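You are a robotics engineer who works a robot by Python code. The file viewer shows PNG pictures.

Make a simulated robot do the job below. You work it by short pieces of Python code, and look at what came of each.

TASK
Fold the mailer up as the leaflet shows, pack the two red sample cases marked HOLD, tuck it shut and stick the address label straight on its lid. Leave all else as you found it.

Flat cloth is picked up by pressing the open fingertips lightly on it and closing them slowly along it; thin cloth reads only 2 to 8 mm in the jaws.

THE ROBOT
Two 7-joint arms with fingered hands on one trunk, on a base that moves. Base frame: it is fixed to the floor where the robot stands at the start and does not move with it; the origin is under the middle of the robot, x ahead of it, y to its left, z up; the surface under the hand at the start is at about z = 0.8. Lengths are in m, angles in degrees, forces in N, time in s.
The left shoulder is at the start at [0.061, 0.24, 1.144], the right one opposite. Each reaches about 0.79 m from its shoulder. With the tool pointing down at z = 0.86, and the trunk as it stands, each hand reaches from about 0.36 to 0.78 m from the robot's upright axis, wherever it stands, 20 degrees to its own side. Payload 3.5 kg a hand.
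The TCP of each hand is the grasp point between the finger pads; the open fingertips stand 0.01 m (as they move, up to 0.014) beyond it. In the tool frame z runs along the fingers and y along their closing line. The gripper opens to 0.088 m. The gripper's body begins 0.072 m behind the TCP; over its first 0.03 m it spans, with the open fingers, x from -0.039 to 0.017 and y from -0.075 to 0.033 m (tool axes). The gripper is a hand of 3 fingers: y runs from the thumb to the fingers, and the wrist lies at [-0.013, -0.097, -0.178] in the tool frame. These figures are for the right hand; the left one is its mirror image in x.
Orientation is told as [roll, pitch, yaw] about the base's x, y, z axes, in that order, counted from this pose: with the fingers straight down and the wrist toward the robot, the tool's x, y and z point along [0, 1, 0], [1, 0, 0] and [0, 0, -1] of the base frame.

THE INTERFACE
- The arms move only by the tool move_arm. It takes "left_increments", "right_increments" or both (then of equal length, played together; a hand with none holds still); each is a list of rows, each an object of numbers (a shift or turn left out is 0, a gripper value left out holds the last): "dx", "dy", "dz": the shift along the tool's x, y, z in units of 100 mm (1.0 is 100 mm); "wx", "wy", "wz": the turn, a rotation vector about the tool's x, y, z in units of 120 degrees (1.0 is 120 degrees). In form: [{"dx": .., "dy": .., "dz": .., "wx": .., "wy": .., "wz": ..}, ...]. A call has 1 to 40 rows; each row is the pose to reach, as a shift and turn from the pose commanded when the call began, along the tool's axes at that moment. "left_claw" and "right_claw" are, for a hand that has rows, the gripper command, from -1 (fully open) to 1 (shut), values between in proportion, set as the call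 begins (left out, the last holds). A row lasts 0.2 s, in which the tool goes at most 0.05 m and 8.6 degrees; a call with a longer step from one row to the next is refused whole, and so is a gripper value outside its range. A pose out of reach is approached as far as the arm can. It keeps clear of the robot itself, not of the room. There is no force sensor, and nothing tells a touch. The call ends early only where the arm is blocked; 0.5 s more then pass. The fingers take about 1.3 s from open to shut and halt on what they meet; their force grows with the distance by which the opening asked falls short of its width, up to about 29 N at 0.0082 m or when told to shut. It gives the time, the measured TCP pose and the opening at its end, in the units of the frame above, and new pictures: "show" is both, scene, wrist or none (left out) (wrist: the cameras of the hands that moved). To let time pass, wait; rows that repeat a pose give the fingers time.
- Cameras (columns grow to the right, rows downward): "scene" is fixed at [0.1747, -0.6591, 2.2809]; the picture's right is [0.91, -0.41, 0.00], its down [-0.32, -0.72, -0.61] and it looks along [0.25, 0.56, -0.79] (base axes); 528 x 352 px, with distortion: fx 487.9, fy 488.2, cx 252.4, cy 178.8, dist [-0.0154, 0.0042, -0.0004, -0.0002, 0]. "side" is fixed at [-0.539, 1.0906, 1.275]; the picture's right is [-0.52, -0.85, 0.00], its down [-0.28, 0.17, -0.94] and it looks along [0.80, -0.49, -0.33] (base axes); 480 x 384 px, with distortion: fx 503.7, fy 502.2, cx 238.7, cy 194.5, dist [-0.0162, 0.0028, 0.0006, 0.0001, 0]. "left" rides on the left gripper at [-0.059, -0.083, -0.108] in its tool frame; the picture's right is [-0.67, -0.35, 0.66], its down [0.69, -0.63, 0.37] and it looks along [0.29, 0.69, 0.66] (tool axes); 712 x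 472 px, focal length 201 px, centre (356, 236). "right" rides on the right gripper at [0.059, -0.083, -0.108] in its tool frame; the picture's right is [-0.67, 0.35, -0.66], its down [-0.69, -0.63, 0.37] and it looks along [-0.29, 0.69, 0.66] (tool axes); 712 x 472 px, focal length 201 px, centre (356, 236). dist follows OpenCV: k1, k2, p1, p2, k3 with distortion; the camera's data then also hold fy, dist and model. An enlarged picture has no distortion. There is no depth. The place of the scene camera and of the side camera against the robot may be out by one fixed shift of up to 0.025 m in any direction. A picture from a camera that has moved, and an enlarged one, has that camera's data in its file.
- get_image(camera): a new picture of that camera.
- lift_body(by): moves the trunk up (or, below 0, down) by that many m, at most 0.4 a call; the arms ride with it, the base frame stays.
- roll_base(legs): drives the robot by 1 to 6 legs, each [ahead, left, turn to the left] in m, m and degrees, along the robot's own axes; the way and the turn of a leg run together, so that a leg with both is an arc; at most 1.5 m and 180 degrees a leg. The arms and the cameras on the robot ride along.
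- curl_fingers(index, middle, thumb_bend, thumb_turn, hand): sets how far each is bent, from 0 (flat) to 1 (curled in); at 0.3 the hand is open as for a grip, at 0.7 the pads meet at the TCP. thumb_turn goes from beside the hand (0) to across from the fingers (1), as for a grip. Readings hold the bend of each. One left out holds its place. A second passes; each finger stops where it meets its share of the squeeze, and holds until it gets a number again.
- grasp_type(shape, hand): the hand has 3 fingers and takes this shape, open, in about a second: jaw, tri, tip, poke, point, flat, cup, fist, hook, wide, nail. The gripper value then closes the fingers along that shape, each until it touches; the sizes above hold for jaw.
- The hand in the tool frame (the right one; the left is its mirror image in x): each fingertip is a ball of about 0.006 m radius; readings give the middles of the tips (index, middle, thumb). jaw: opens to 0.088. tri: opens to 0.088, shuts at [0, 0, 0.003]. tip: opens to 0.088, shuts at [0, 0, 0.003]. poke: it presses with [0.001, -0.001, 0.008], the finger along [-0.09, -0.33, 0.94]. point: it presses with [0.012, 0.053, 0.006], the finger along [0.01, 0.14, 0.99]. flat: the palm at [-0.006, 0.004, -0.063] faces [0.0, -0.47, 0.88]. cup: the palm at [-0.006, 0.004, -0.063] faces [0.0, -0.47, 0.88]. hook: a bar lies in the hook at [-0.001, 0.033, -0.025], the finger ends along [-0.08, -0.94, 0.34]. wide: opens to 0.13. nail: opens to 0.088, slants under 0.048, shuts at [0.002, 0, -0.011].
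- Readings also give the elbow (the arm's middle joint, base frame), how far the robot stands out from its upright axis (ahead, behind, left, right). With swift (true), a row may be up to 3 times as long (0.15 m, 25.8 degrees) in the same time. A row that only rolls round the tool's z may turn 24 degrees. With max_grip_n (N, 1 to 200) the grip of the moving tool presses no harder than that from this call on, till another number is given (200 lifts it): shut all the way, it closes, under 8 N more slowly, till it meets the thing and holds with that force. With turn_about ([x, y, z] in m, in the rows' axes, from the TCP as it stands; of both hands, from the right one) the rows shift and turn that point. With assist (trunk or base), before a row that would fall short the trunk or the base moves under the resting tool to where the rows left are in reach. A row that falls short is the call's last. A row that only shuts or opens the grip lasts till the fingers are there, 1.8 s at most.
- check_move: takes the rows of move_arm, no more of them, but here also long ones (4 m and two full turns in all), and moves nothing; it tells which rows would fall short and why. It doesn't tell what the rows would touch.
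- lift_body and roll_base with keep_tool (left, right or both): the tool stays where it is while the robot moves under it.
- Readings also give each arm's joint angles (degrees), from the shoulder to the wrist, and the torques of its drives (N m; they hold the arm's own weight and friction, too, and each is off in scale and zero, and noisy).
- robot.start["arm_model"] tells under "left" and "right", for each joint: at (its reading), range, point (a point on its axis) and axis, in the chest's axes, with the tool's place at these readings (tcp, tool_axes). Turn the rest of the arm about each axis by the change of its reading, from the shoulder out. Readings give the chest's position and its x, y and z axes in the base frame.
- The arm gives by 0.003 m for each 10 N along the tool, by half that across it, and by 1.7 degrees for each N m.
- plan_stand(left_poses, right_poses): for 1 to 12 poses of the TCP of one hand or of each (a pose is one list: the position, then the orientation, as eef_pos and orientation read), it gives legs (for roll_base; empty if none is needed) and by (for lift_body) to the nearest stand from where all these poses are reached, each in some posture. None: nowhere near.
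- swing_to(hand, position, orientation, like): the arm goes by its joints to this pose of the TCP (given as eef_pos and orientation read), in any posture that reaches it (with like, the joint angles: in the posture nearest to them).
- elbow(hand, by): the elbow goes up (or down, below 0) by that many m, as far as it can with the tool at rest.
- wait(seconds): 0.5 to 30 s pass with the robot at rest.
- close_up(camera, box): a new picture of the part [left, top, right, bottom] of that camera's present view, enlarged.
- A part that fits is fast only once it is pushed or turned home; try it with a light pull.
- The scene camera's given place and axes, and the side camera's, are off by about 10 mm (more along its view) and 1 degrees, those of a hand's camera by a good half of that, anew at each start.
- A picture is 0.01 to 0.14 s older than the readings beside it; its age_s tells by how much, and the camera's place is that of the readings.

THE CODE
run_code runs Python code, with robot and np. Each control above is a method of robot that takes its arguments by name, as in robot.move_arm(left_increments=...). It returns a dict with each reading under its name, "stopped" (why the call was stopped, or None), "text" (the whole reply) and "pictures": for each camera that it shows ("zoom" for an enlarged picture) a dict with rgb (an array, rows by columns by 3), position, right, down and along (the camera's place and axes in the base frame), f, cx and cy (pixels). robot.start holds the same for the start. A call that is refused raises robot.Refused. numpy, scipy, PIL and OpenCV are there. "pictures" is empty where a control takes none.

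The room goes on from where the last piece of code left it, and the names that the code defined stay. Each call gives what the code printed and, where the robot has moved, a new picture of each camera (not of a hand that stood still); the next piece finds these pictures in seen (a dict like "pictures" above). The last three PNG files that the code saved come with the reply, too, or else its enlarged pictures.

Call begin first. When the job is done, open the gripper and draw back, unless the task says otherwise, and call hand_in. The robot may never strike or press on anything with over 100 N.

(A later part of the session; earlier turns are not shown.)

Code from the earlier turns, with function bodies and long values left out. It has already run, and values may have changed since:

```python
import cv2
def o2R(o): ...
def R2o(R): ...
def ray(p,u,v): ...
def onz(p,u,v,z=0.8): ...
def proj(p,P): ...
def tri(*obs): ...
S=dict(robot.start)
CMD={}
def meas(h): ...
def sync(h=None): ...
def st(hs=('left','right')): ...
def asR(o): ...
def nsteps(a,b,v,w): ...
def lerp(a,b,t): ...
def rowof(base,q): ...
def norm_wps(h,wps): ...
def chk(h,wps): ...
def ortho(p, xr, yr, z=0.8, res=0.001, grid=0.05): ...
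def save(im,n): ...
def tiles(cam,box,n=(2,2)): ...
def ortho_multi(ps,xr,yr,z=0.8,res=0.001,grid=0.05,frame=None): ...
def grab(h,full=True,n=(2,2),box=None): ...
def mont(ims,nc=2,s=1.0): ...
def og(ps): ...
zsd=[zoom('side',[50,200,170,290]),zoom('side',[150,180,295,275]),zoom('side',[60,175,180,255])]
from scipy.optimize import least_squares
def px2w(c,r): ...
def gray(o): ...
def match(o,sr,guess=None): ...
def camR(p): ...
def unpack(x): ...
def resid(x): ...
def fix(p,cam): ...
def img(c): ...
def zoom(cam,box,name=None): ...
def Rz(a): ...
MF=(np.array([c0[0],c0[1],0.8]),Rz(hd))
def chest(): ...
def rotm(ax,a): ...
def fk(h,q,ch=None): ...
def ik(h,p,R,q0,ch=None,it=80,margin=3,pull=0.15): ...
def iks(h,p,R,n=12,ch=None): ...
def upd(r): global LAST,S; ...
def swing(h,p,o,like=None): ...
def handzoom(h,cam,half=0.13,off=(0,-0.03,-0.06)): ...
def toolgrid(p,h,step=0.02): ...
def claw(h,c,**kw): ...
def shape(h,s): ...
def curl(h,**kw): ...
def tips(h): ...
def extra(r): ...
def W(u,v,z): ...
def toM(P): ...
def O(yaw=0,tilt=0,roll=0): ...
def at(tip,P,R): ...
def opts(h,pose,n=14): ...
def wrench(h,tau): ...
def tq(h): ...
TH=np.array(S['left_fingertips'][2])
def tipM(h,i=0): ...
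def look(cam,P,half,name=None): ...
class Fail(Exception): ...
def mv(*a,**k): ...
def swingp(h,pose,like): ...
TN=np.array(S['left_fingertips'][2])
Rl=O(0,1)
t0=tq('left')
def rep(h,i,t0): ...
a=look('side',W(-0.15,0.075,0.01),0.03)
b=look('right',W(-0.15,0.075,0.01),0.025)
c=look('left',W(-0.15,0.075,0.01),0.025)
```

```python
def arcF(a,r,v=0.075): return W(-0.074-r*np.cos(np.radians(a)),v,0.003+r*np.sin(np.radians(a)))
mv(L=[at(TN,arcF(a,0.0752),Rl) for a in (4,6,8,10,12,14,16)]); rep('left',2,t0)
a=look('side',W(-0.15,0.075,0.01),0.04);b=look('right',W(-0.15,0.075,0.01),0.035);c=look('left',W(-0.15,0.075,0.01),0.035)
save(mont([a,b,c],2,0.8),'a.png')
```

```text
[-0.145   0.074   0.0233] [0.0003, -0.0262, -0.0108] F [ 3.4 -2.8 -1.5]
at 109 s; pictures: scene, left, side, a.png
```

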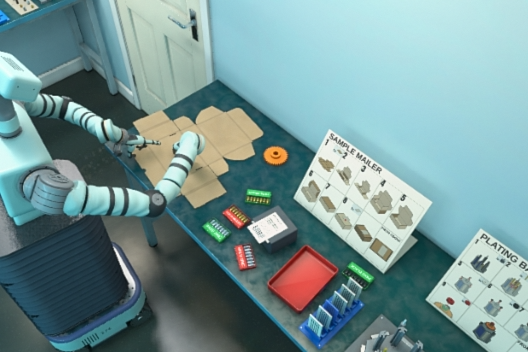

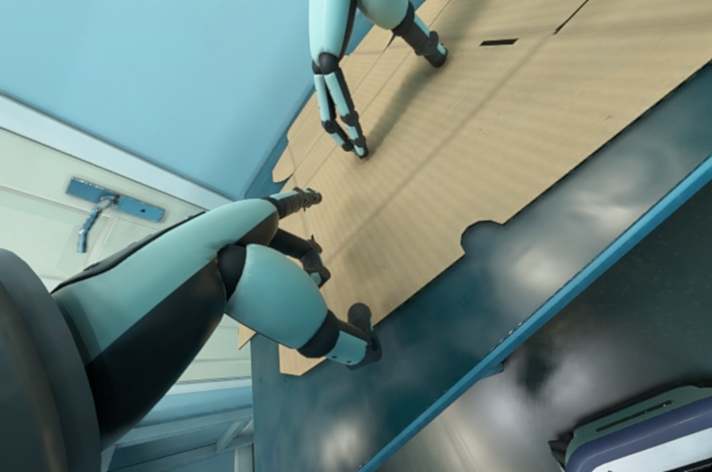

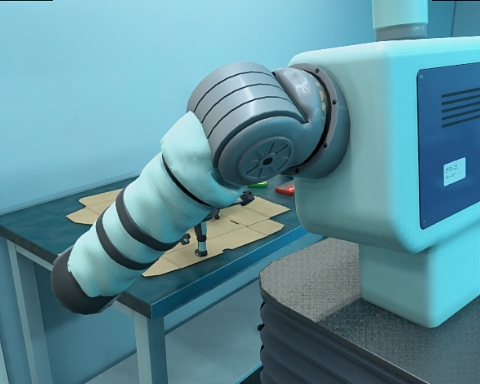

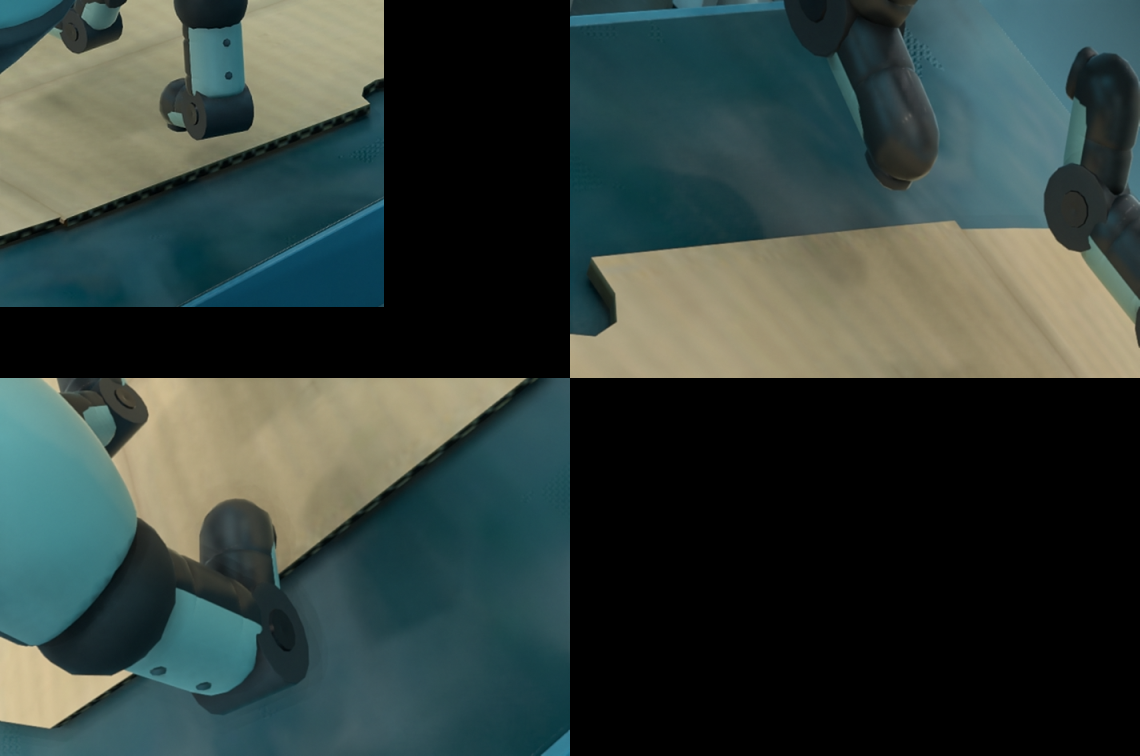

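```python
a=zoom('side',[150,200,170,290]) if False else None
z=look('side',W(-0.147,0.075,0.003),0.04)
new=ortho_multi([z],(-0.18,-0.12),(0.0,0.14),z=0.003,res=0.0002,frame=MF,grid=0.01)
old=ortho_multi([fix(t,'side') for t in zsd],(-0.18,-0.12),(0.0,0.14),z=0.003,res=0.0002,frame=MF,grid=0.01)
save(mont([old,new],1),'a.png')
```

```text
at 109 s; pictures: a.png
```

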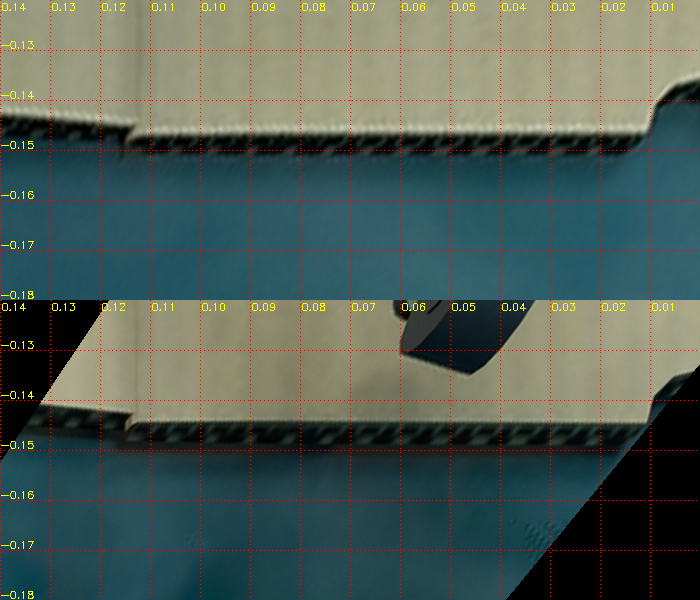

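```python
mv(L=[at(TN,W(-0.163,0.075,0.022),Rl),at(TN,W(-0.161,0.075,0.0065),Rl)]); t0=tq('left')
for u in (-0.156,-0.153,-0.151):
    mv(L=at(TN,W(u,0.075,0.0065),Rl)); rep('left',2,t0)
ims=[]
for a in (4,6,9,12):
    mv(L=at(TN,arcF(a,0.0762),Rl)); rep('left',2,t0)
    ims.append(look('side',W(-0.15,0.075,0.01),0.025))
save(mont(ims,2),'a.png')
```

```text
[-0.1546  0.0745  0.0074] [0.0003, -0.0262, -0.0108] F [ 3.  -3.2 -0.6]
[-0.1513  0.0735  0.0055] [0.0003, -0.0262, -0.0108] F [ 3.6 -3.3 -0.8]
[-0.1513  0.074   0.0069] [-0.0001, -0.0268, -0.0107] F [ 3.1 -1.   0.7]
[-0.1506  0.0747  0.0067] [-0.0001, -0.0268, -0.0107] F [ 6.8 -3.6 -0.6]
[-0.1499  0.0745  0.0101] [-0.0001, -0.0268, -0.0107] F [ 4.1 -2.8  1.5]
[-0.1508  0.0749  0.0136] [-0.0001, -0.028, -0.0095] F [ 7.2 -3.2  0.6]
[-0.1467  0.0744  0.0198] [0.0004, -0.026, -0.011] F [ 4.4 -3.3 -0.9]
at 114 s; pictures: scene, left, side, a.png
```

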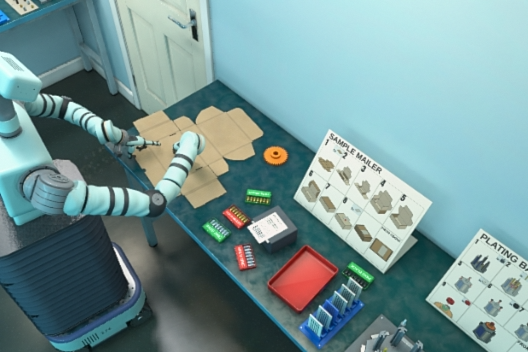

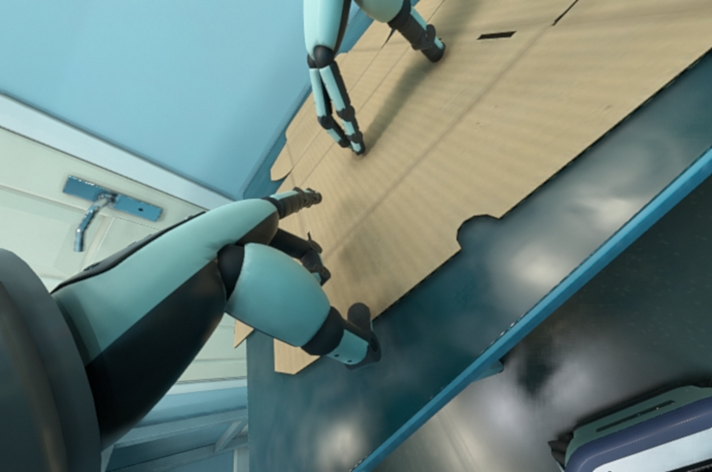

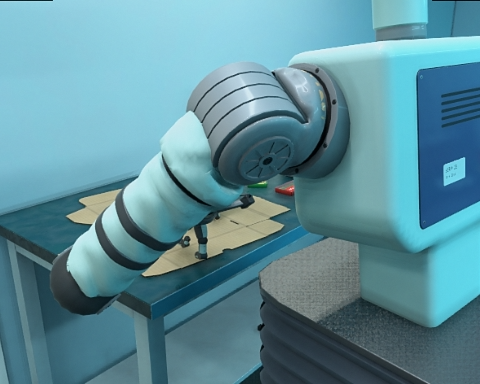

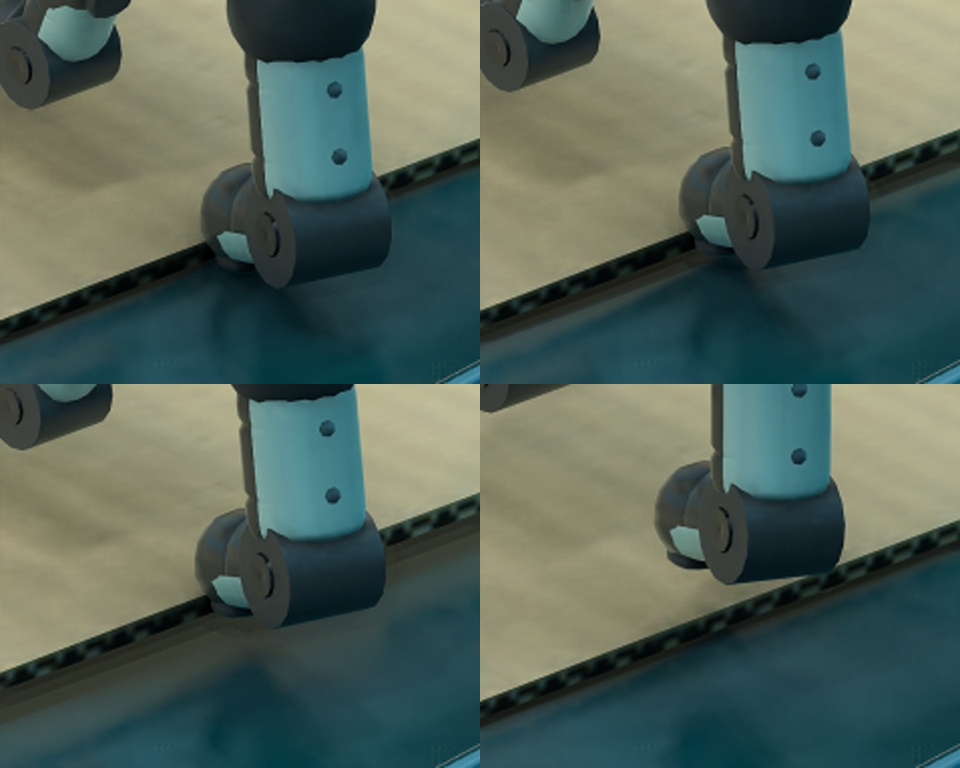

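```python
def sy(poly,su=1,sv=1): return [(u*su,v*sv) for u,v in poly]
ear=[(0.077,0.111),(0.077,0.179),(0.081,0.1825),(0.129,0.1825),(0.142,0.157),(0.145,0.111)]
dust=[(0.149,0.104),(0.153,0.122),(0.166,0.14),(0.188,0.157),(0.211,0.169),(0.262,0.169),(0.284,0.104)]
PAN={'base':(None,None,None,[(-.074,-.115),(.074,-.115),(.074,.115),(-.074,.115)]),
 'F':('base',(-.074,0),(0,1,0),[(-.074,-.112),(-.074,.112),(-.147,.112),(-.147,.01),(-.137,0),(-.147,-.01),(-.147,-.112)]),
 'B':('base',(.074,0),(0,-1,0),[(.074,-.112),(.074,.112),(.146,.112),(.146,-.112)]),
 'lid':('B',(.146,0),(0,-1,0),[(.146,-.105),(.146,.105),(.2905,.105),(.2905,-.105)]),
 'tuck':('lid',(.290,0),(0,-1,0),[(.29,-.1),(.29,.1),(.338,.1),(.352,.094),(.358,.08),(.358,-.08),(.352,-.094),(.338,-.1)])}
for n,s in (('L',1),('R',-1)):
    PAN['eF'+n]=('F',(0,.111*s),(s,0,0),sy(ear,-1,s)); PAN['eB'+n]=('B',(0,.111*s),(s,0,0),sy(ear,1,s))
    PAN['d'+n]=('lid',(0,.104*s),(s,0,0),sy(dust,1,s))
    PAN['o'+n]=('base',(0,.115*s),(s,0,0),sy([(-.0755,.115),(.0755,.115),(.0755,.189),(-.0755,.189)],1,s))
    PAN['s'+n]=('o'+n,(0,.188*s),(s,0,0),sy([(-.071,.188),(.071,.188),(.071,.1945),(-.071,.1945)],1,s))
    PAN['i'+n]=('s'+n,(0,.1945*s),(s,0,0),sy([(-.071,.1945),(.071,.1945),(.0685,.2665),(-.0685,.2665)],1,s))
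ANG={k:0. for k in PAN}
def ptf(n,A):
    par,pt,ax,_=PAN[n]
    if par is None: return np.eye(3),np.zeros(3)
    R,t=ptf(par,A);p=np.array([pt[0],pt[1],0.0015]);M=rotm(ax,np.radians(A[n]))
    return R@M,R@(p-M@p)+t
def ppt(n,u,v,z=0.0015,A=None,F=None):
    R,t=ptf(n,A or ANG);F=F or MF; return F[0]+F[1]@(R@np.array([u,v,z])+t)
def ppoly(n,A=None,F=None,z=0.002):
    R,t=ptf(n,A or ANG);F=F or MF;P=np.array([(u,v,z) for u,v in PAN[n][3]]); return F[0]+(P@R.T+t)@F[1].T
SLOTS=[[(a*.024,s*.107),(a*.054,s*.107),(a*.054,s*.1115),(a*.024,s*.1115)] for a in(1,-1) for s in (1,-1)]
def overlay(p,A=None,F=None,only=None,col=(255,0,255)):
    im=np.ascontiguousarray(p['rgb']).copy();F=F or MF
    polys=[ppoly(n,A,F) for n in (only or PAN)]+[F[0]+np.array([(u,v,.003) for u,v in s])@F[1].T for s in SLOTS]
    for P in polys:
        for a,b in zip(P,np.roll(P,-1,0)):
            if min((a-p['position'])@p['along'],(b-p['position'])@p['along'])<0.01: continue
            u=np.clip(proj(p,[a,b]),-1e4,1e4); cv2.line(im,tuple((u[0]*16).astype(int).tolist()),tuple((u[1]*16).astype(int).tolist()),col,1,cv2.LINE_AA,4)
    return im
def shiftMF(du=0,dv=0,da=0):
    global MF
    MF=(W(du,dv,0),MF[1]@Rz(da))
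mv(L=(W(-0.10,0.14,0.10),O(0,10)))
p,R=CMD['right']; mv(R=(p+MF[1]@[-0.075,0,0],R),v=0.01); st()
shiftMF(-0.075)
save(overlay(look('scene',W(0.05,0,0),0.3)),'a.png');save(overlay(img('left')),'b.png')
```

```text
left p [0.3088 0.7669 0.8991] o [-0.2, -9.8, 10.0] w 0.0929 err(mm) [ 1.5 -0.6 -0.9] rot [-0.2  0.2 -0. ] q [43.0, 44.4, -45.5, 133.4, 54.9, -118.8, 108.8]
right p [0.3627 0.593  0.8132] o [-0.3, -0.5, 99.8] w 0.0879 err(mm) [-0.4 -1.5  4.2] rot [ 0.5 -0.2 -0.2] q [50.0, 34.4, -44.2, 91.6, 100.1, -80.5, -19.1]
at 117 s; pictures: scene, right, left, side, a.png, b.png
```

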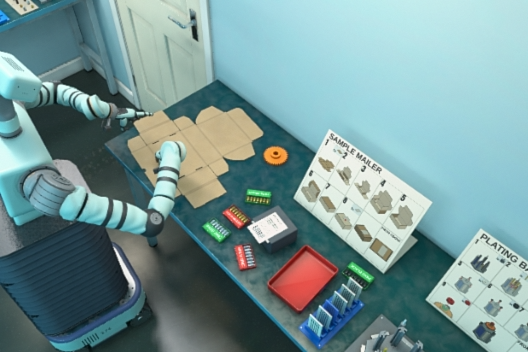

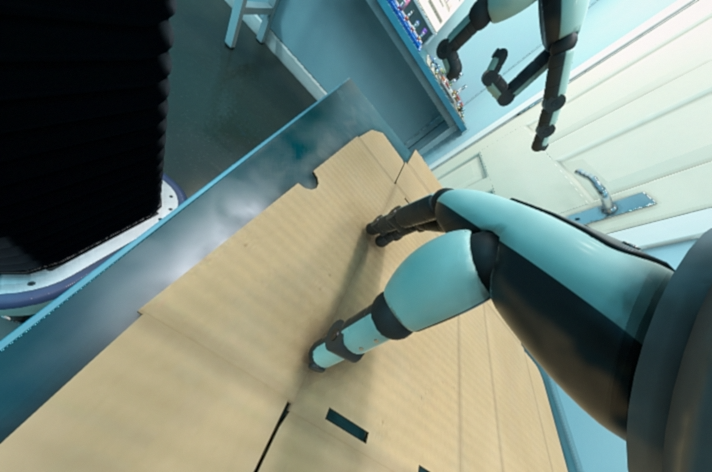

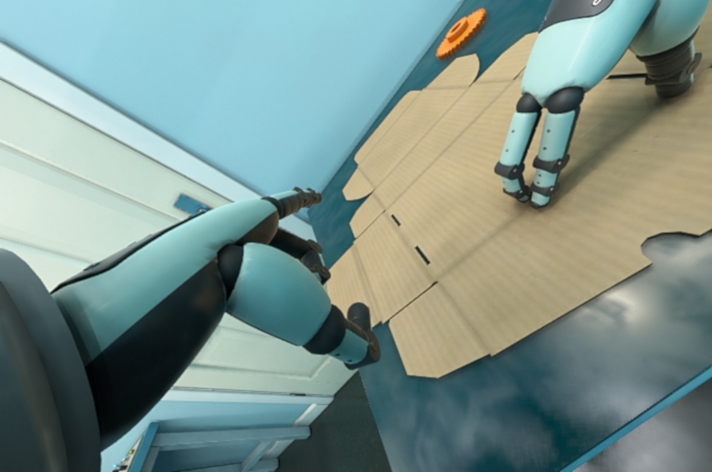

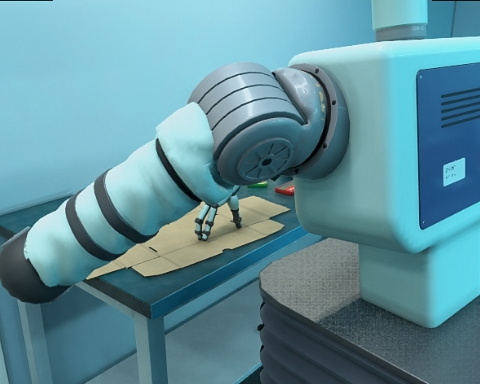

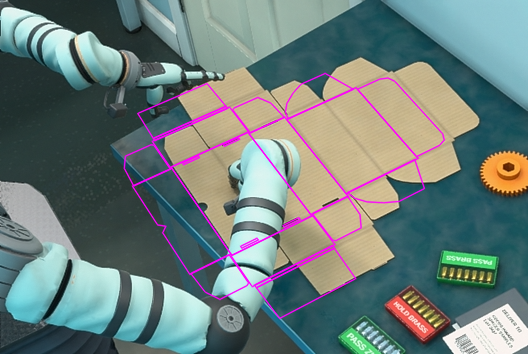

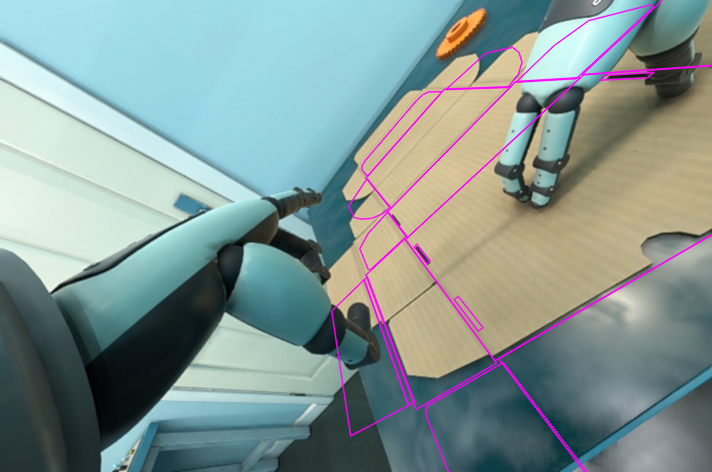

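```python
shiftMF(0.075)
mv(R=(W(-0.03,-0.02,0.04),O(90)))
shape('right','wide'); T=np.array(S['right_fingertips']);print(T)
Rr=O(90,-1)
low=(T@(MF[1].T@Rr).T)[:,2]; print(low)
z0=0.009-low.min()
mv(R=(W(0.02,-0.02,z0+0.004),Rr)); t0=tq('right')
for dz in (0,-0.002,-0.004):
    mv(R=(W(0.02,-0.02,z0+dz),Rr)); print(toM(tips('right'))[:,2],np.round(wrench('right',tq('right')-t0)@MF[1],1))
mv(R=(W(0.0,-0.02,z0-0.004),Rr),v=0.005);print(toM(tips('right')),np.round(wrench('right',tq('right')-t0)@MF[1],1))
save(overlay(look('scene',W(0.05,0,0),0.3)),'a.png');save(overlay(img('left')),'b.png')
```

```text
[[ 0.005   0.069  -0.0105]
 [-0.0085  0.0696 -0.0098]
 [-0.0021 -0.0709 -0.0115]]
[0.0093 0.0086 0.0127]
[0.0101 0.0092 0.0132] [-1.3 -0.8  1.2]
[0.0094 0.0093 0.0119] [-0.7  0.8 -1.7]
[0.0083 0.0083 0.0102] [ 0.8  1.7 -4.6]
[[-0.0042  0.0489  0.0086]
 [ 0.0099  0.051   0.0076]
 [ 0.001  -0.0912  0.0102]] [-0.7  0.6 -4.3]
at 122 s; pictures: scene, right, side, a.png, b.png
```

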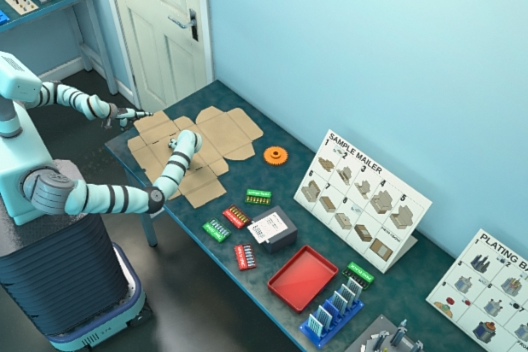

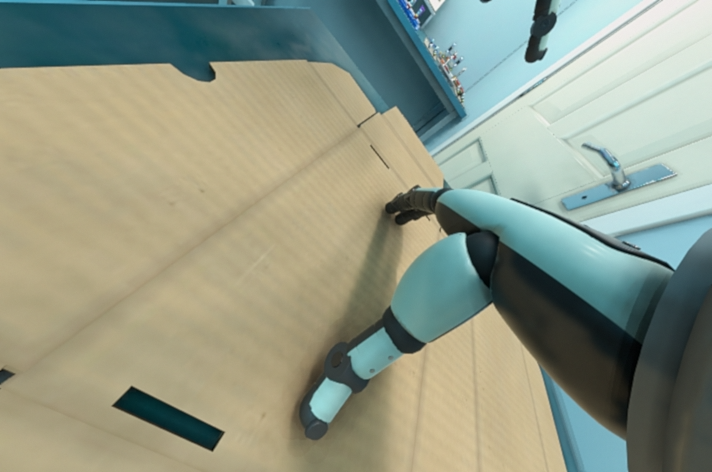

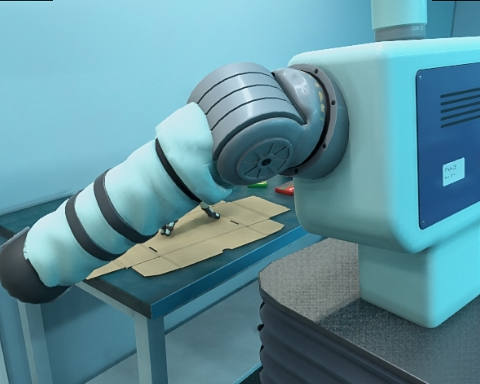

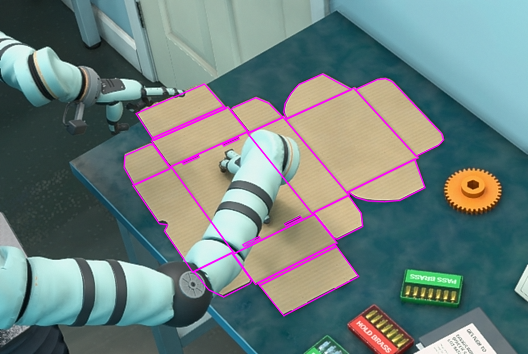

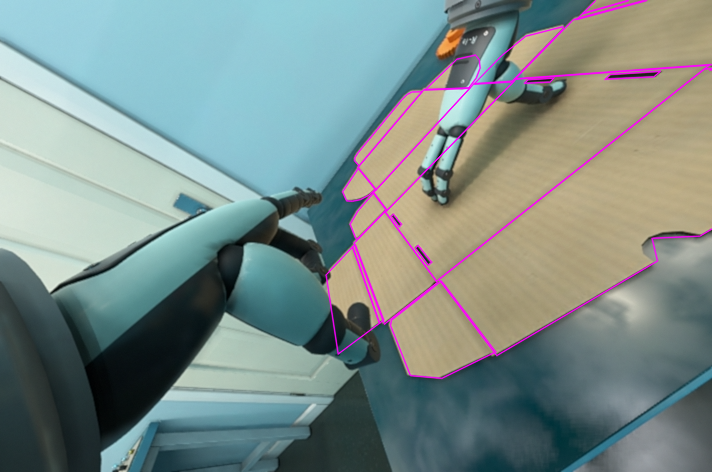

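```python
mv(R=(W(0.0,-0.06,0.10),O(70)))
def base(legs,**kw):
    r=upd(robot.roll_base(legs=legs,**kw)); 
    if not kw.get('keep_tool'): sync()
    else:
        for h in ('left','right'):
            if kw['keep_tool'] not in (h,'both'): sync(h)
    b=S['robot x, y, heading']; print('robot',b,'in M',toM([b[0],b[1],0.8]))
base([[-0.07,0,0]])
shape('left','point');shape('right','point')
TL=np.array(S['left_fingertips'][0]);TR=np.array(S['right_fingertips'][0]);print(TL,TR)
pl=lambda u,z:at(TL,W(u,0.222,z),O(-15,-10)); pr=lambda u,z:at(TR,W(u,-0.222,z),O(15,-10))
chk('left',[pl(0.09,0.06),pl(0.09,0.007),pl(0.0,0.007)]);chk('right',[pr(0.09,0.06),pr(0.09,0.007),pr(0,0.007)])
mv(L=pl(0.09,0.05),R=pr(0.09,0.05)); st()
```

```text
robot [-0.184, 0.5455, 9.9] in M [-0.6223  0.0065  0.    ]
[-0.012   0.0518  0.0002] [ 0.0118  0.0575 -0.0018]
every row is in reach
left fingertips at the last pose, as now bent (base frame): [[0.392, 0.866, 0.807], [0.345, 0.89, 0.864], [0.37, 0.864, 0.834]]
every row is in reach
right fingertips at the last pose, as now bent (base frame): [[0.469, 0.429, 0.807], [0.428, 0.387, 0.859], [0.445, 0.422, 0.833]]
left p [0.4308 0.8969 0.8591] o [0.0, 9.9, -4.9] w 0.0002 err(mm) [ 0.4 -0.7 -0.1] rot [-0.  -0.1  0.1] q [64.8, 39.6, -40.2, 60.2, 79.4, -79.7, 32.6]
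right p [0.5102 0.4094 0.8569] o [0.0, 10.0, 25.0] w 0.0806 err(mm) [-0.3  0.3 -1.3] rot [0. 0. 0.] q [64.4, 43.4, -43.3, 62.0, 82.6, -77.4, 31.5]
at 131 s; pictures: scene, right, left, side
```

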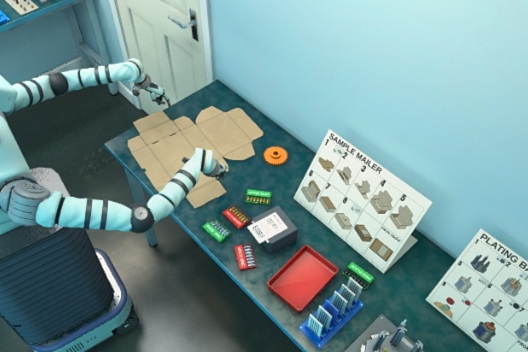

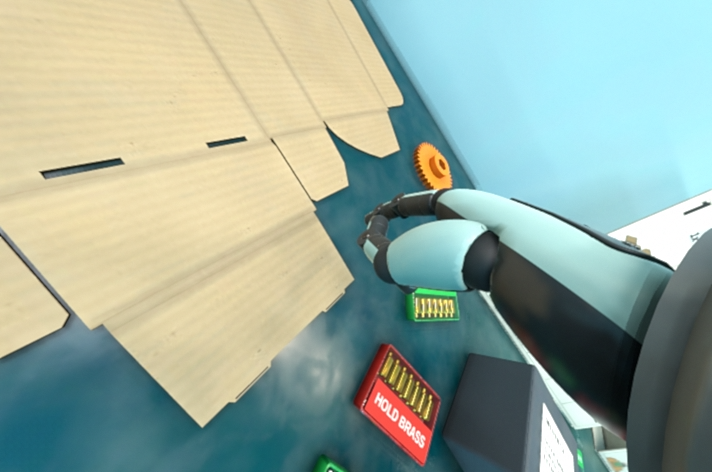

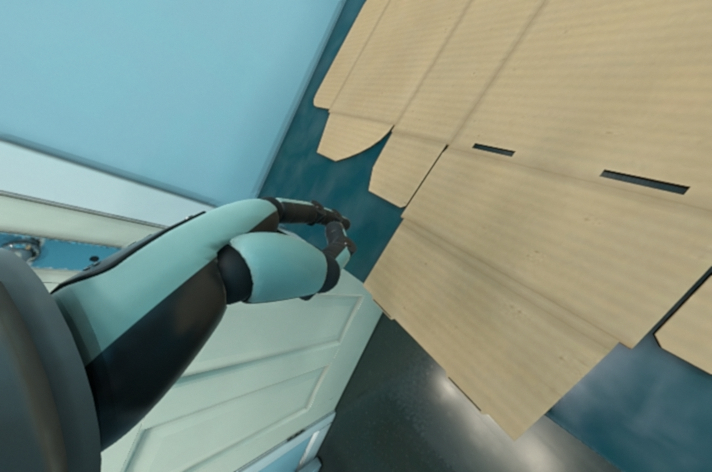

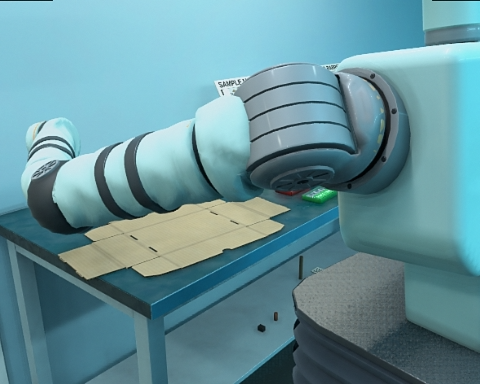

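```python
def resync():
    sync()
mv(L=pl(0.09,0.015),R=pr(0.09,0.015)); print(tipM('left'),tipM('right'))
mv(L=pl(0.09,0.0062),R=pr(0.09,0.0062),v=0.005); print(tipM('left'),tipM('right'))
mv(L=pl(0.006,0.0062),R=pr(0.006,0.0062),v=0.008); print(tipM('left'),tipM('right'))
mv(L=[pl(0.012,0.008),pl(0.012,0.07)],R=[pr(0.012,0.008),pr(0.012,0.07)])
shiftMF(-0.07)
save(overlay(look('scene',W(0.05,0,0),0.3)),'a.png');save(overlay(img('left')),'b.png');save(overlay(img('right')),'c.png')
```

```text
[0.0906 0.2201 0.0151] [ 0.0857 -0.2249  0.0131]
[0.0893 0.2211 0.0059] [ 0.088  -0.2242  0.0061]
[0.0076 0.2208 0.0071] [ 0.0025 -0.2242  0.0039]
at 137 s; pictures: scene, right, left, side, a.png, b.png, c.png
```

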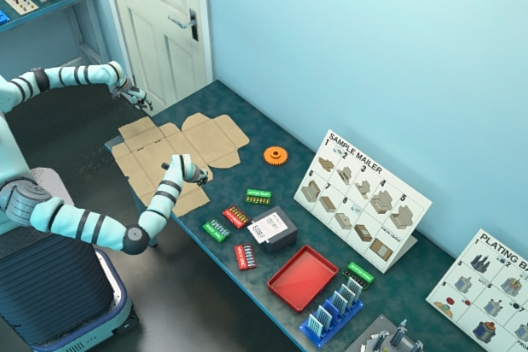

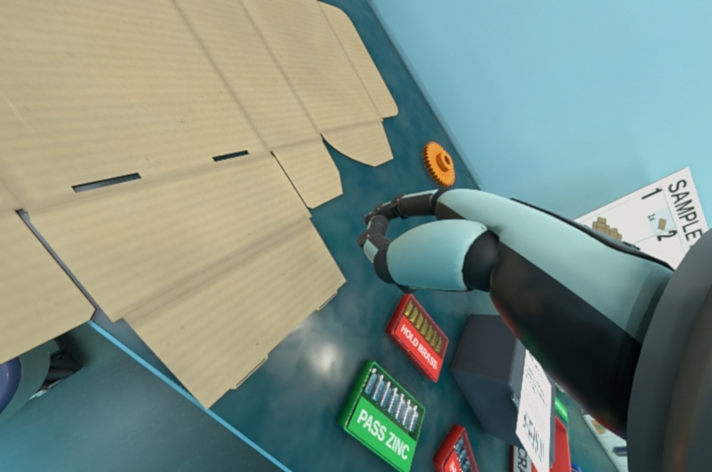

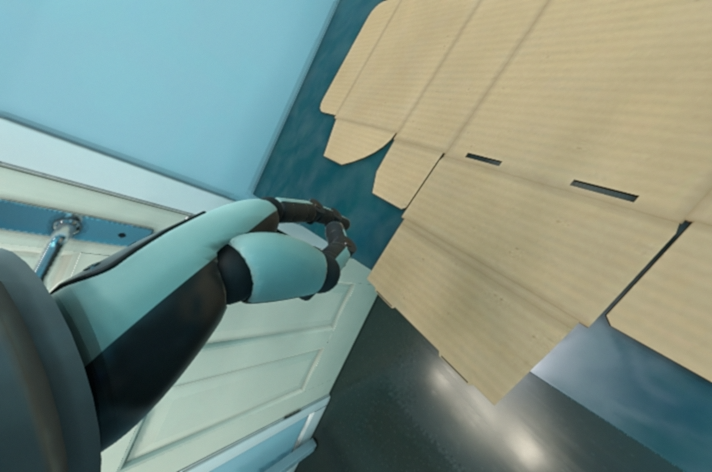

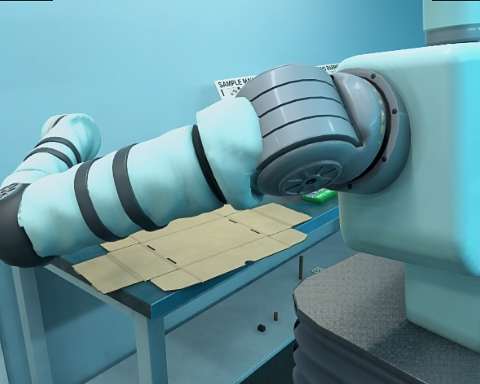

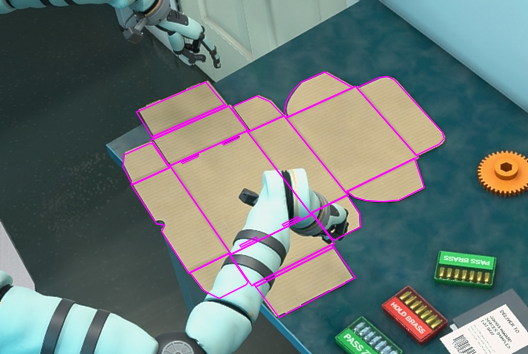

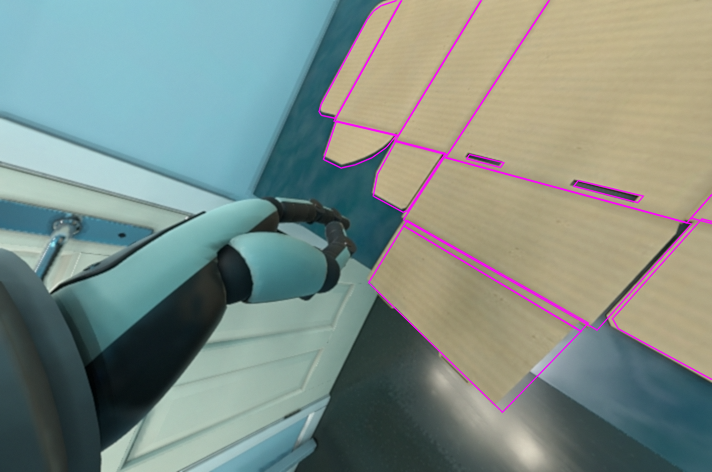

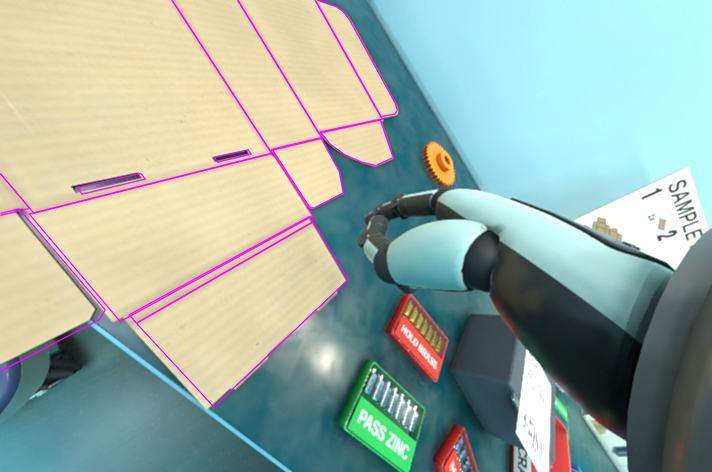

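```python
from scipy.ndimage import map_coordinates
from matplotlib.path import Path as MPath
def free_edges(n):
    par,pt,ax,poly=PAN[n];out=[]
    if n=='base':
        for s in SLOTS: out+=[(s[i],s[(i+1)%4]) for i in range(4)]
        return out
    hs=[(PAN[k][1],PAN[k][2]) for k in PAN if k==n or PAN[k][0]==n]
    for a,b in zip(poly,poly[1:]+poly[:1]):
        on=False
        for pt,ax in hs:
            i=0 if ax[1]!=0 else 1
            if abs(a[i]-pt[i])<0.002 and abs(b[i]-pt[i])<0.002: on=True
        if not on: out.append((a,b))
    return out
SAMP={}
for n in PAN:
    L=[]
    for a,b in free_edges(n):
        a=np.array(a);b=np.array(b);l=np.linalg.norm(b-a);k=max(1,int(l/0.007))
        for t in (np.arange(k)+.5)/k: L.append(np.r_[a+(b-a)*t,(b-a)/l])
    SAMP[n]=np.array(L)
def cardmask(rgb):
    h=cv2.cvtColor(np.ascontiguousarray(rgb),cv2.COLOR_RGB2HSV).astype(float)
    return ((h[...,0]>10)&(h[...,0]<45)&(h[...,1]>30)&(h[...,1]<170)&(h[...,2]>50)).astype(np.float32)
def visible(P,o,A,F,own):
    vis=np.ones(len(P),bool);Pm=(P-F[0])@F[1];om=(o-F[0])@F[1]
    for n in PAN:
        if n==own: continue
        R,t=ptf(n,A);a=(om-t)@R;b=(Pm-t)@R;s=(0.0015-a[2])/(b[:,2]-a[2]+1e-12);X=a+(b-a)*s[:,None]
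        d=np.linalg.norm(b-a,axis=1)*(1-s)
        vis&=~((s>0)&(d>0.006)&MPath(PAN[n][3]).contains_points(X[:,:2]))
    return vis
def fit(pics,angs=(),pose=True,use=None,ranges=(0.008,0.005,0.003,0.002),apply=True,verbose=True):
    global MF
    angs=list(angs);use=use or list(PAN)
    pre=[(p,cv2.GaussianBlur(p['rgb'][...,0].astype(np.float32),(0,0),0.8),cardmask(p['rgb'])) for p in pics]
    def state(x):
        A=dict(ANG)
        for k,n in enumerate(angs): A[n]=ANG[n]+x[3+k]
        return A,((MF[0]+MF[1]@[x[0]/1000,x[1]/1000,0],MF[1]@Rz(x[2])) if pose else MF)
    x=np.zeros(3+len(angs))
    for rg in ranges:
        A,F=state(x);M=[]
        for p,G,CM in pre:
            H,Wd=G.shape;o=np.array(p['position'])
            for n in use:
                sp=SAMP[n]
                if len(sp)==0: continue
                R,t=ptf(n,A);oc=((o-F[0])@F[1]-t)@R;zz_=0.0028 if oc[2]>0 else 0.0002
                Lc=np.c_[sp[:,:2],np.full(len(sp),zz_)];P=F[0]+(Lc@R.T+t)@F[1].T;Tn=np.c_[sp[:,2:],np.zeros(len(sp))]@R.T@F[1].T
                dep=(P-o)@p['along'];u=proj(p,P);tn=proj(p,P+Tn*0.001)-u;tn/=np.linalg.norm(tn,axis=1)[:,None]+1e-9;nn=np.c_[-tn[:,1],tn[:,0]]
                ok=(dep>0.03)&(u[:,0]>4)&(u[:,0]<Wd-4)&(u[:,1]>4)&(u[:,1]<H-4)&visible(P,o,A,F,n)
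                for i in np.where(ok)[0]:
                    sc=p['f']/dep[i];m=max(2.5,rg*sc);ss=np.arange(-m,m+.01,0.5);w=max(1.2,0.0004*sc)
                    def smp(I,s): return map_coordinates(I,[u[i,1]+nn[i,1]*s,u[i,0]+nn[i,0]*s],order=1,mode='nearest')
                    a,b=smp(G,ss+w),smp(G,ss-w);c=np.where(a>b,smp(CM,ss+2*w),smp(CM,ss-2*w))
                    g=np.abs(a-b)*(c>0.5)*(1-0.4*(ss/m)**2);j=g.argmax()
                    if g[j]>12: M.append((p,n,Lc[i],u[i]+nn[i]*ss[j],nn[i],sc))
        grp={}
        for m in M: grp.setdefault((id(m[0]),m[1]),[]).append(m)
        grp=[(g[0][0],g[0][1],np.array([m[2] for m in g]),np.array([m[3] for m in g]),np.array([m[4] for m in g]),np.array([m[5] for m in g])) for g in grp.values()]
        def res(x):
            A,F=state(x);out=[x*0.02]
            for p,n,Lc,U,N_,sc in grp:
                R,t=ptf(n,A);out.append(((proj(p,F[0]+(Lc@R.T+t)@F[1].T)-U)*N_).sum(1)/sc*1000)
            return np.concatenate(out)
        so=least_squares(res,x,loss='cauchy',f_scale=max(0.8,rg*300),diff_step=None,x_scale=1.0);x=so.x
    A,F=state(x);r=res(x)[len(x):]
    if verbose: print('fit d(mm,deg)',np.round(x[:3],1),{n:round(A[n],1) for n in angs},'n',len(r),'med',round(np.median(np.abs(r)),2))
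    if apply: ANG.update(A);MF=F
    return A,F
def pics(c=None,half=0.28,cams=('scene','side','left','right')):
    c=W(0.03,0,0.04) if c is None else c
    return [look(k,c,half) if k in('scene','side') else img(k) for k in cams]
def show(ps,name='a.png',ov=True):
    save(mont([overlay(p) if ov else p['rgb'] for p in ps],2),name)
ps=pics();fit(ps,['F']);show(ps)
```

```text
Traceback (most recent call last):
  File "code34", line 3, in <module>
    from matplotlib.path import Path as MPath
ModuleNotFoundError: No module named 'matplotlib'
at 137 s; pictures: none, as the robot has not moved
```

```python
from scipy.ndimage import map_coordinates
def inpoly(poly,X):
    ins=np.zeros(len(X),bool)
    for (x1,y1),(x2,y2) in zip(poly,poly[1:]+poly[:1]):
        if y1!=y2: ins^=((y1>X[:,1])!=(y2>X[:,1]))&(X[:,0]<(x2-x1)*(X[:,1]-y1)/(y2-y1)+x1)
    return ins
def free_edges(n):
    par,pt,ax,poly=PAN[n];out=[]
    if n=='base':
        for s in SLOTS: out+=[(s[i],s[(i+1)%4]) for i in range(4)]
        return out
    hs=[(PAN[k][1],PAN[k][2]) for k in PAN if k==n or PAN[k][0]==n]
    for a,b in zip(poly,poly[1:]+poly[:1]):
        on=False
        for pt,ax in hs:
            i=0 if ax[1]!=0 else 1
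            if abs(a[i]-pt[i])<0.002 and abs(b[i]-pt[i])<0.002: on=True
        if not on: out.append((a,b))
    return out
SAMP={}
def mksamp():
  for n in PAN:
    L=[]
    for a,b in free_edges(n):
        a=np.array(a);b=np.array(b);l=np.linalg.norm(b-a);k=max(1,int(l/0.007))
        for t in (np.arange(k)+.5)/k: L.append(np.r_[a+(b-a)*t,(b-a)/l])
    SAMP[n]=np.array(L)
mksamp()
def cardmask(rgb):
    h=cv2.cvtColor(np.ascontiguousarray(rgb),cv2.COLOR_RGB2HSV).astype(float)
    return ((h[...,0]>10)&(h[...,0]<45)&(h[...,1]>30)&(h[...,1]<170)&(h[...,2]>50)).astype(np.float32)
def visible(P,o,A,F,own):
    vis=np.ones(len(P),bool);Pm=(P-F[0])@F[1];om=(o-F[0])@F[1]
    for n in PAN:
        if n==own: continue
        R,t=ptf(n,A);a=(om-t)@R;b=(Pm-t)@R;s=(0.0015-a[2])/(b[:,2]-a[2]+1e-12);X=a+(b-a)*s[:,None]
        d=np.linalg.norm(b-a,axis=1)*(1-s)
        vis&=~((s>0)&(d>0.006)&inpoly(PAN[n][3],X[:,:2]))
    return vis
def fit(pics,angs=(),pose=True,use=None,ranges=(0.008,0.005,0.003,0.002),apply=True,verbose=True):
    global MF
    angs=list(angs);use=use or list(PAN)
    pre=[(p,cv2.GaussianBlur(p['rgb'][...,0].astype(np.float32),(0,0),0.8),cardmask(p['rgb'])) for p in pics]
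    def state(x):
        A=dict(ANG)
        for k,n in enumerate(angs): A[n]=ANG[n]+x[3+k]
        return A,((MF[0]+MF[1]@[x[0]/1000,x[1]/1000,0],MF[1]@Rz(x[2])) if pose else MF)
    x=np.zeros(3+len(angs))
    for rg in ranges:
        A,F=state(x);M=[]
        for p,G,CM in pre:
            H,Wd=G.shape;o=np.array(p['position'])
            for n in use:
                sp=SAMP[n]
                if len(sp)==0: continue
                R,t=ptf(n,A);oc=((o-F[0])@F[1]-t)@R;zz_=0.0028 if oc[2]>0 else 0.0002
                Lc=np.c_[sp[:,:2],np.full(len(sp),zz_)];P=F[0]+(Lc@R.T+t)@F[1].T;Tn=np.c_[sp[:,2:],np.zeros(len(sp))]@R.T@F[1].T
                dep=(P-o)@p['along'];u=proj(p,P);tn=proj(p,P+Tn*0.001)-u;tn/=np.linalg.norm(tn,axis=1)[:,None]+1e-9;nn=np.c_[-tn[:,1],tn[:,0]]
                ok=(dep>0.03)&(u[:,0]>4)&(u[:,0]<Wd-4)&(u[:,1]>4)&(u[:,1]<H-4)&visible(P,o,A,F,n)
                for i in np.where(ok)[0]:
                    sc=p['f']/dep[i];m=max(2.5,rg*sc);ss=np.arange(-m,m+.01,0.5);w=max(1.2,0.0004*sc)
                    def smp(I,s): return map_coordinates(I,[u[i,1]+nn[i,1]*s,u[i,0]+nn[i,0]*s],order=1,mode='nearest')
                    a,b=smp(G,ss+w),smp(G,ss-w);c=np.where(a>b,smp(CM,ss+2*w),smp(CM,ss-2*w))
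                    g=np.abs(a-b)*(c>0.5)*(1-0.4*(ss/m)**2);j=g.argmax()
                    if g[j]>12: M.append((p,n,Lc[i],u[i]+nn[i]*ss[j],nn[i],sc))
        grp={}
        for m in M: grp.setdefault((id(m[0]),m[1]),[]).append(m)
        grp=[(g[0][0],g[0][1],np.array([m[2] for m in g]),np.array([m[3] for m in g]),np.array([m[4] for m in g]),np.array([m[5] for m in g])) for g in grp.values()]
        def res(x):
            A,F=state(x);out=[x*0.02]
            for p,n,Lc,U,N_,sc in grp:
                R,t=ptf(n,A);out.append(((proj(p,F[0]+(Lc@R.T+t)@F[1].T)-U)*N_).sum(1)/sc*1000)
            return np.concatenate(out)
        so=least_squares(res,x,loss='cauchy',f_scale=max(0.8,rg*300),x_scale=1.0,max_nfev=15);x=so.x
    A,F=state(x);r=res(x)[len(x):]
    if verbose: print('fit d(mm,deg)',np.round(x[:3],1),{n:round(float(A[n]),1) for n in angs},'n',len(r),'med',round(np.median(np.abs(r)),2))
    if apply: ANG.update(A);MF=F
    return A,F
def pics(c=None,half=0.28,cams=('scene','side','left','right')):
    c=W(0.03,0,0.04) if c is None else c
    return [look(k,c,half) if k in('scene','side') else img(k) for k in cams]
def show(ps,name='a.png',ov=True):
    save(mont([overlay(p) if ov else p['rgb'] for p in ps],2),name)
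ps=pics();fit(ps,['F']);show(ps)
```

```text
fit d(mm,deg) [ 0.8  0.8 -0.9] {'F': 1.4} n 962 med 0.65
at 137 s; pictures: a.png
```

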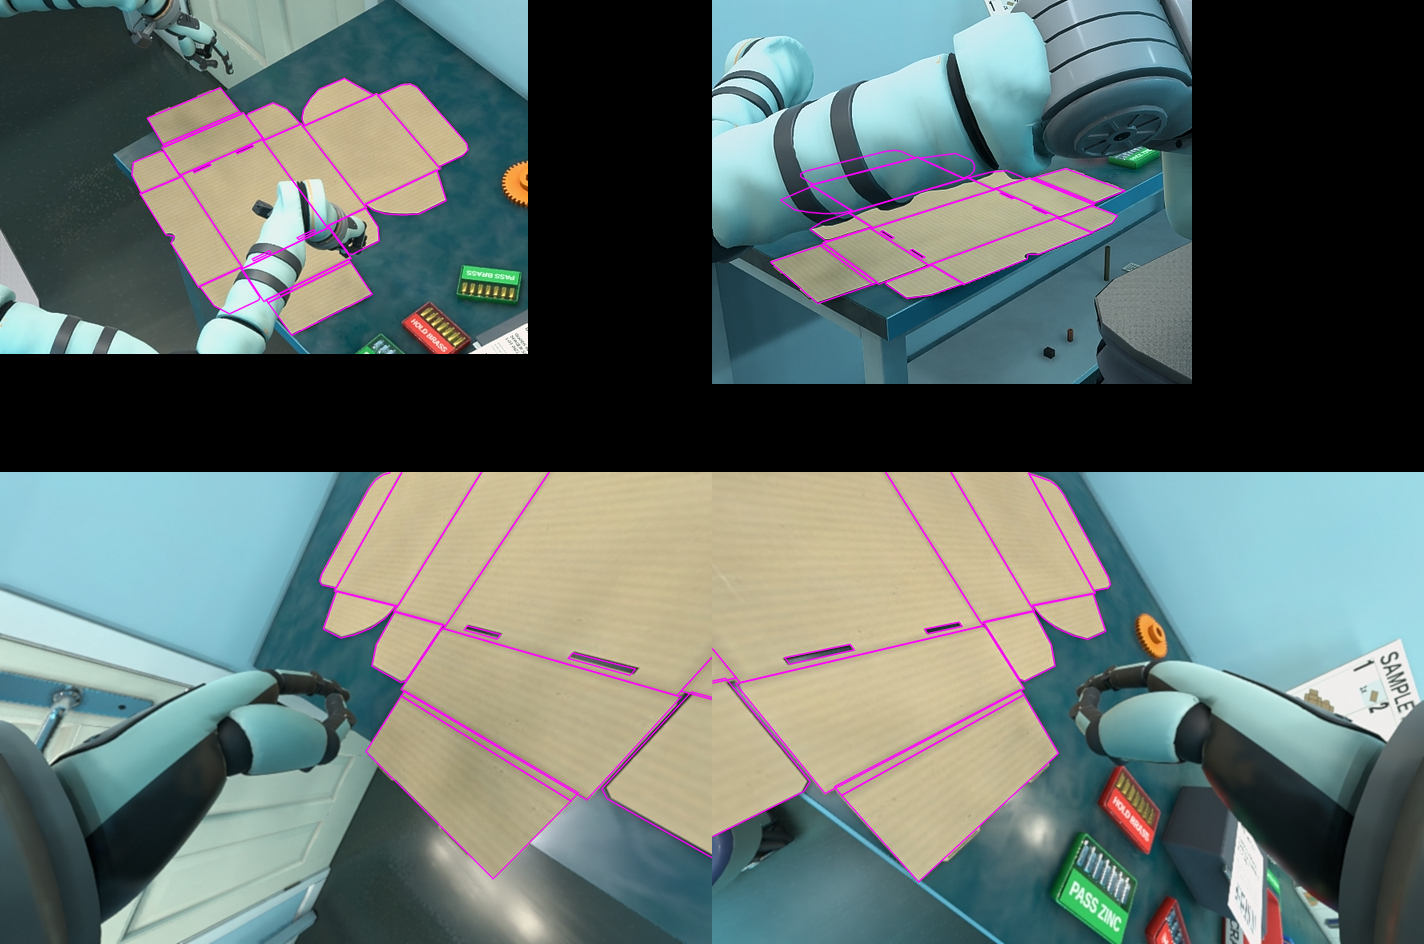

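```python
save(ortho_multi([ps[0]],(-0.2,0.4),(-0.32,0.32),z=0,res=0.001,frame=MF),'b.png')
def press(h,P,R,F=10,tipi=None,start=0.006,zs=0.003):
    # lower the hand over P (mailer u,v) until the lowest tip is on the board, then F newtons more
    T=np.array(S[h+'_fingertips']);low=(T@R.T)[:,2].min();z0=zs+0.006-low
    key='L' if h=='left' else 'R'
    mv(**{key:(W(P[0],P[1],z0+start+0.004),R)})
    sync(h); mv(**{key:(W(P[0],P[1],z0+start),R)}); t0=tq(h)
    mv(**{key:(W(P[0],P[1],z0-F*0.00035),R)},v=0.005)
    print('press',h,'tips z',toM(tips(h))[:,2],'F',np.round(wrench(h,tq(h)-t0)@MF[1],1))
mv(R=(W(0.02,-0.12,0.10),O(60)))
shape('right','jaw');claw('right',-1)
mv(R=(W(0.0,-0.04,0.05),O(90,-1)))
press('right',(0.0,-0.04),O(90,-1),12)
mv(L=(W(-0.10,0.16,0.10),O(0,15)))
shape('left','nail');claw('left',0.1);curl('left',index=0.0);TN=np.array(S['left_fingertips'][2]);print(S['left_fingertips'])
Rl=O(0,22)
chk('left',[at(TN,W(-0.17,0.05,0.03),Rl),at(TN,W(-0.17,0.05,-0.01),Rl),at(TN,W(-0.135,0.05,-0.01),Rl)])
mv(L=at(TN,W(-0.17,0.05,0.03),Rl));st()
```

```text
press right tips z [0.0101 0.0088 0.011 ] F [ 0.   2.1 -5. ]
[[-0.0084, 0.0598, -0.0096], [0.0078, -0.0037, -0.0393], [0.0002, -0.0269, -0.0101]]
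every row is in reach
left fingertips at the last pose, as now bent (base frame): [[0.302, 0.668, 0.822], [0.231, 0.672, 0.826], [0.221, 0.663, 0.79]]
left p [0.2168 0.6631 0.8307] o [0.0, -21.8, 9.1] w 0.0932 err(mm) [ 2.5  0.6 -0. ] rot [-0.   0.2 -0. ] q [36.0, 28.4, -65.3, 126.0, 17.7, -116.0, 113.0]
right p [0.3689 0.5941 0.813 ] o [-0.3, 0.8, 98.9] w 0.0824 err(mm) [ 0.9 -2.1  3.2] rot [ 0.2 -0.3 -0.2] q [60.0, 27.6, -43.9, 68.1, 105.5, -82.2, -30.4]
at 152 s; pictures: scene, right, left, side, b.png
```

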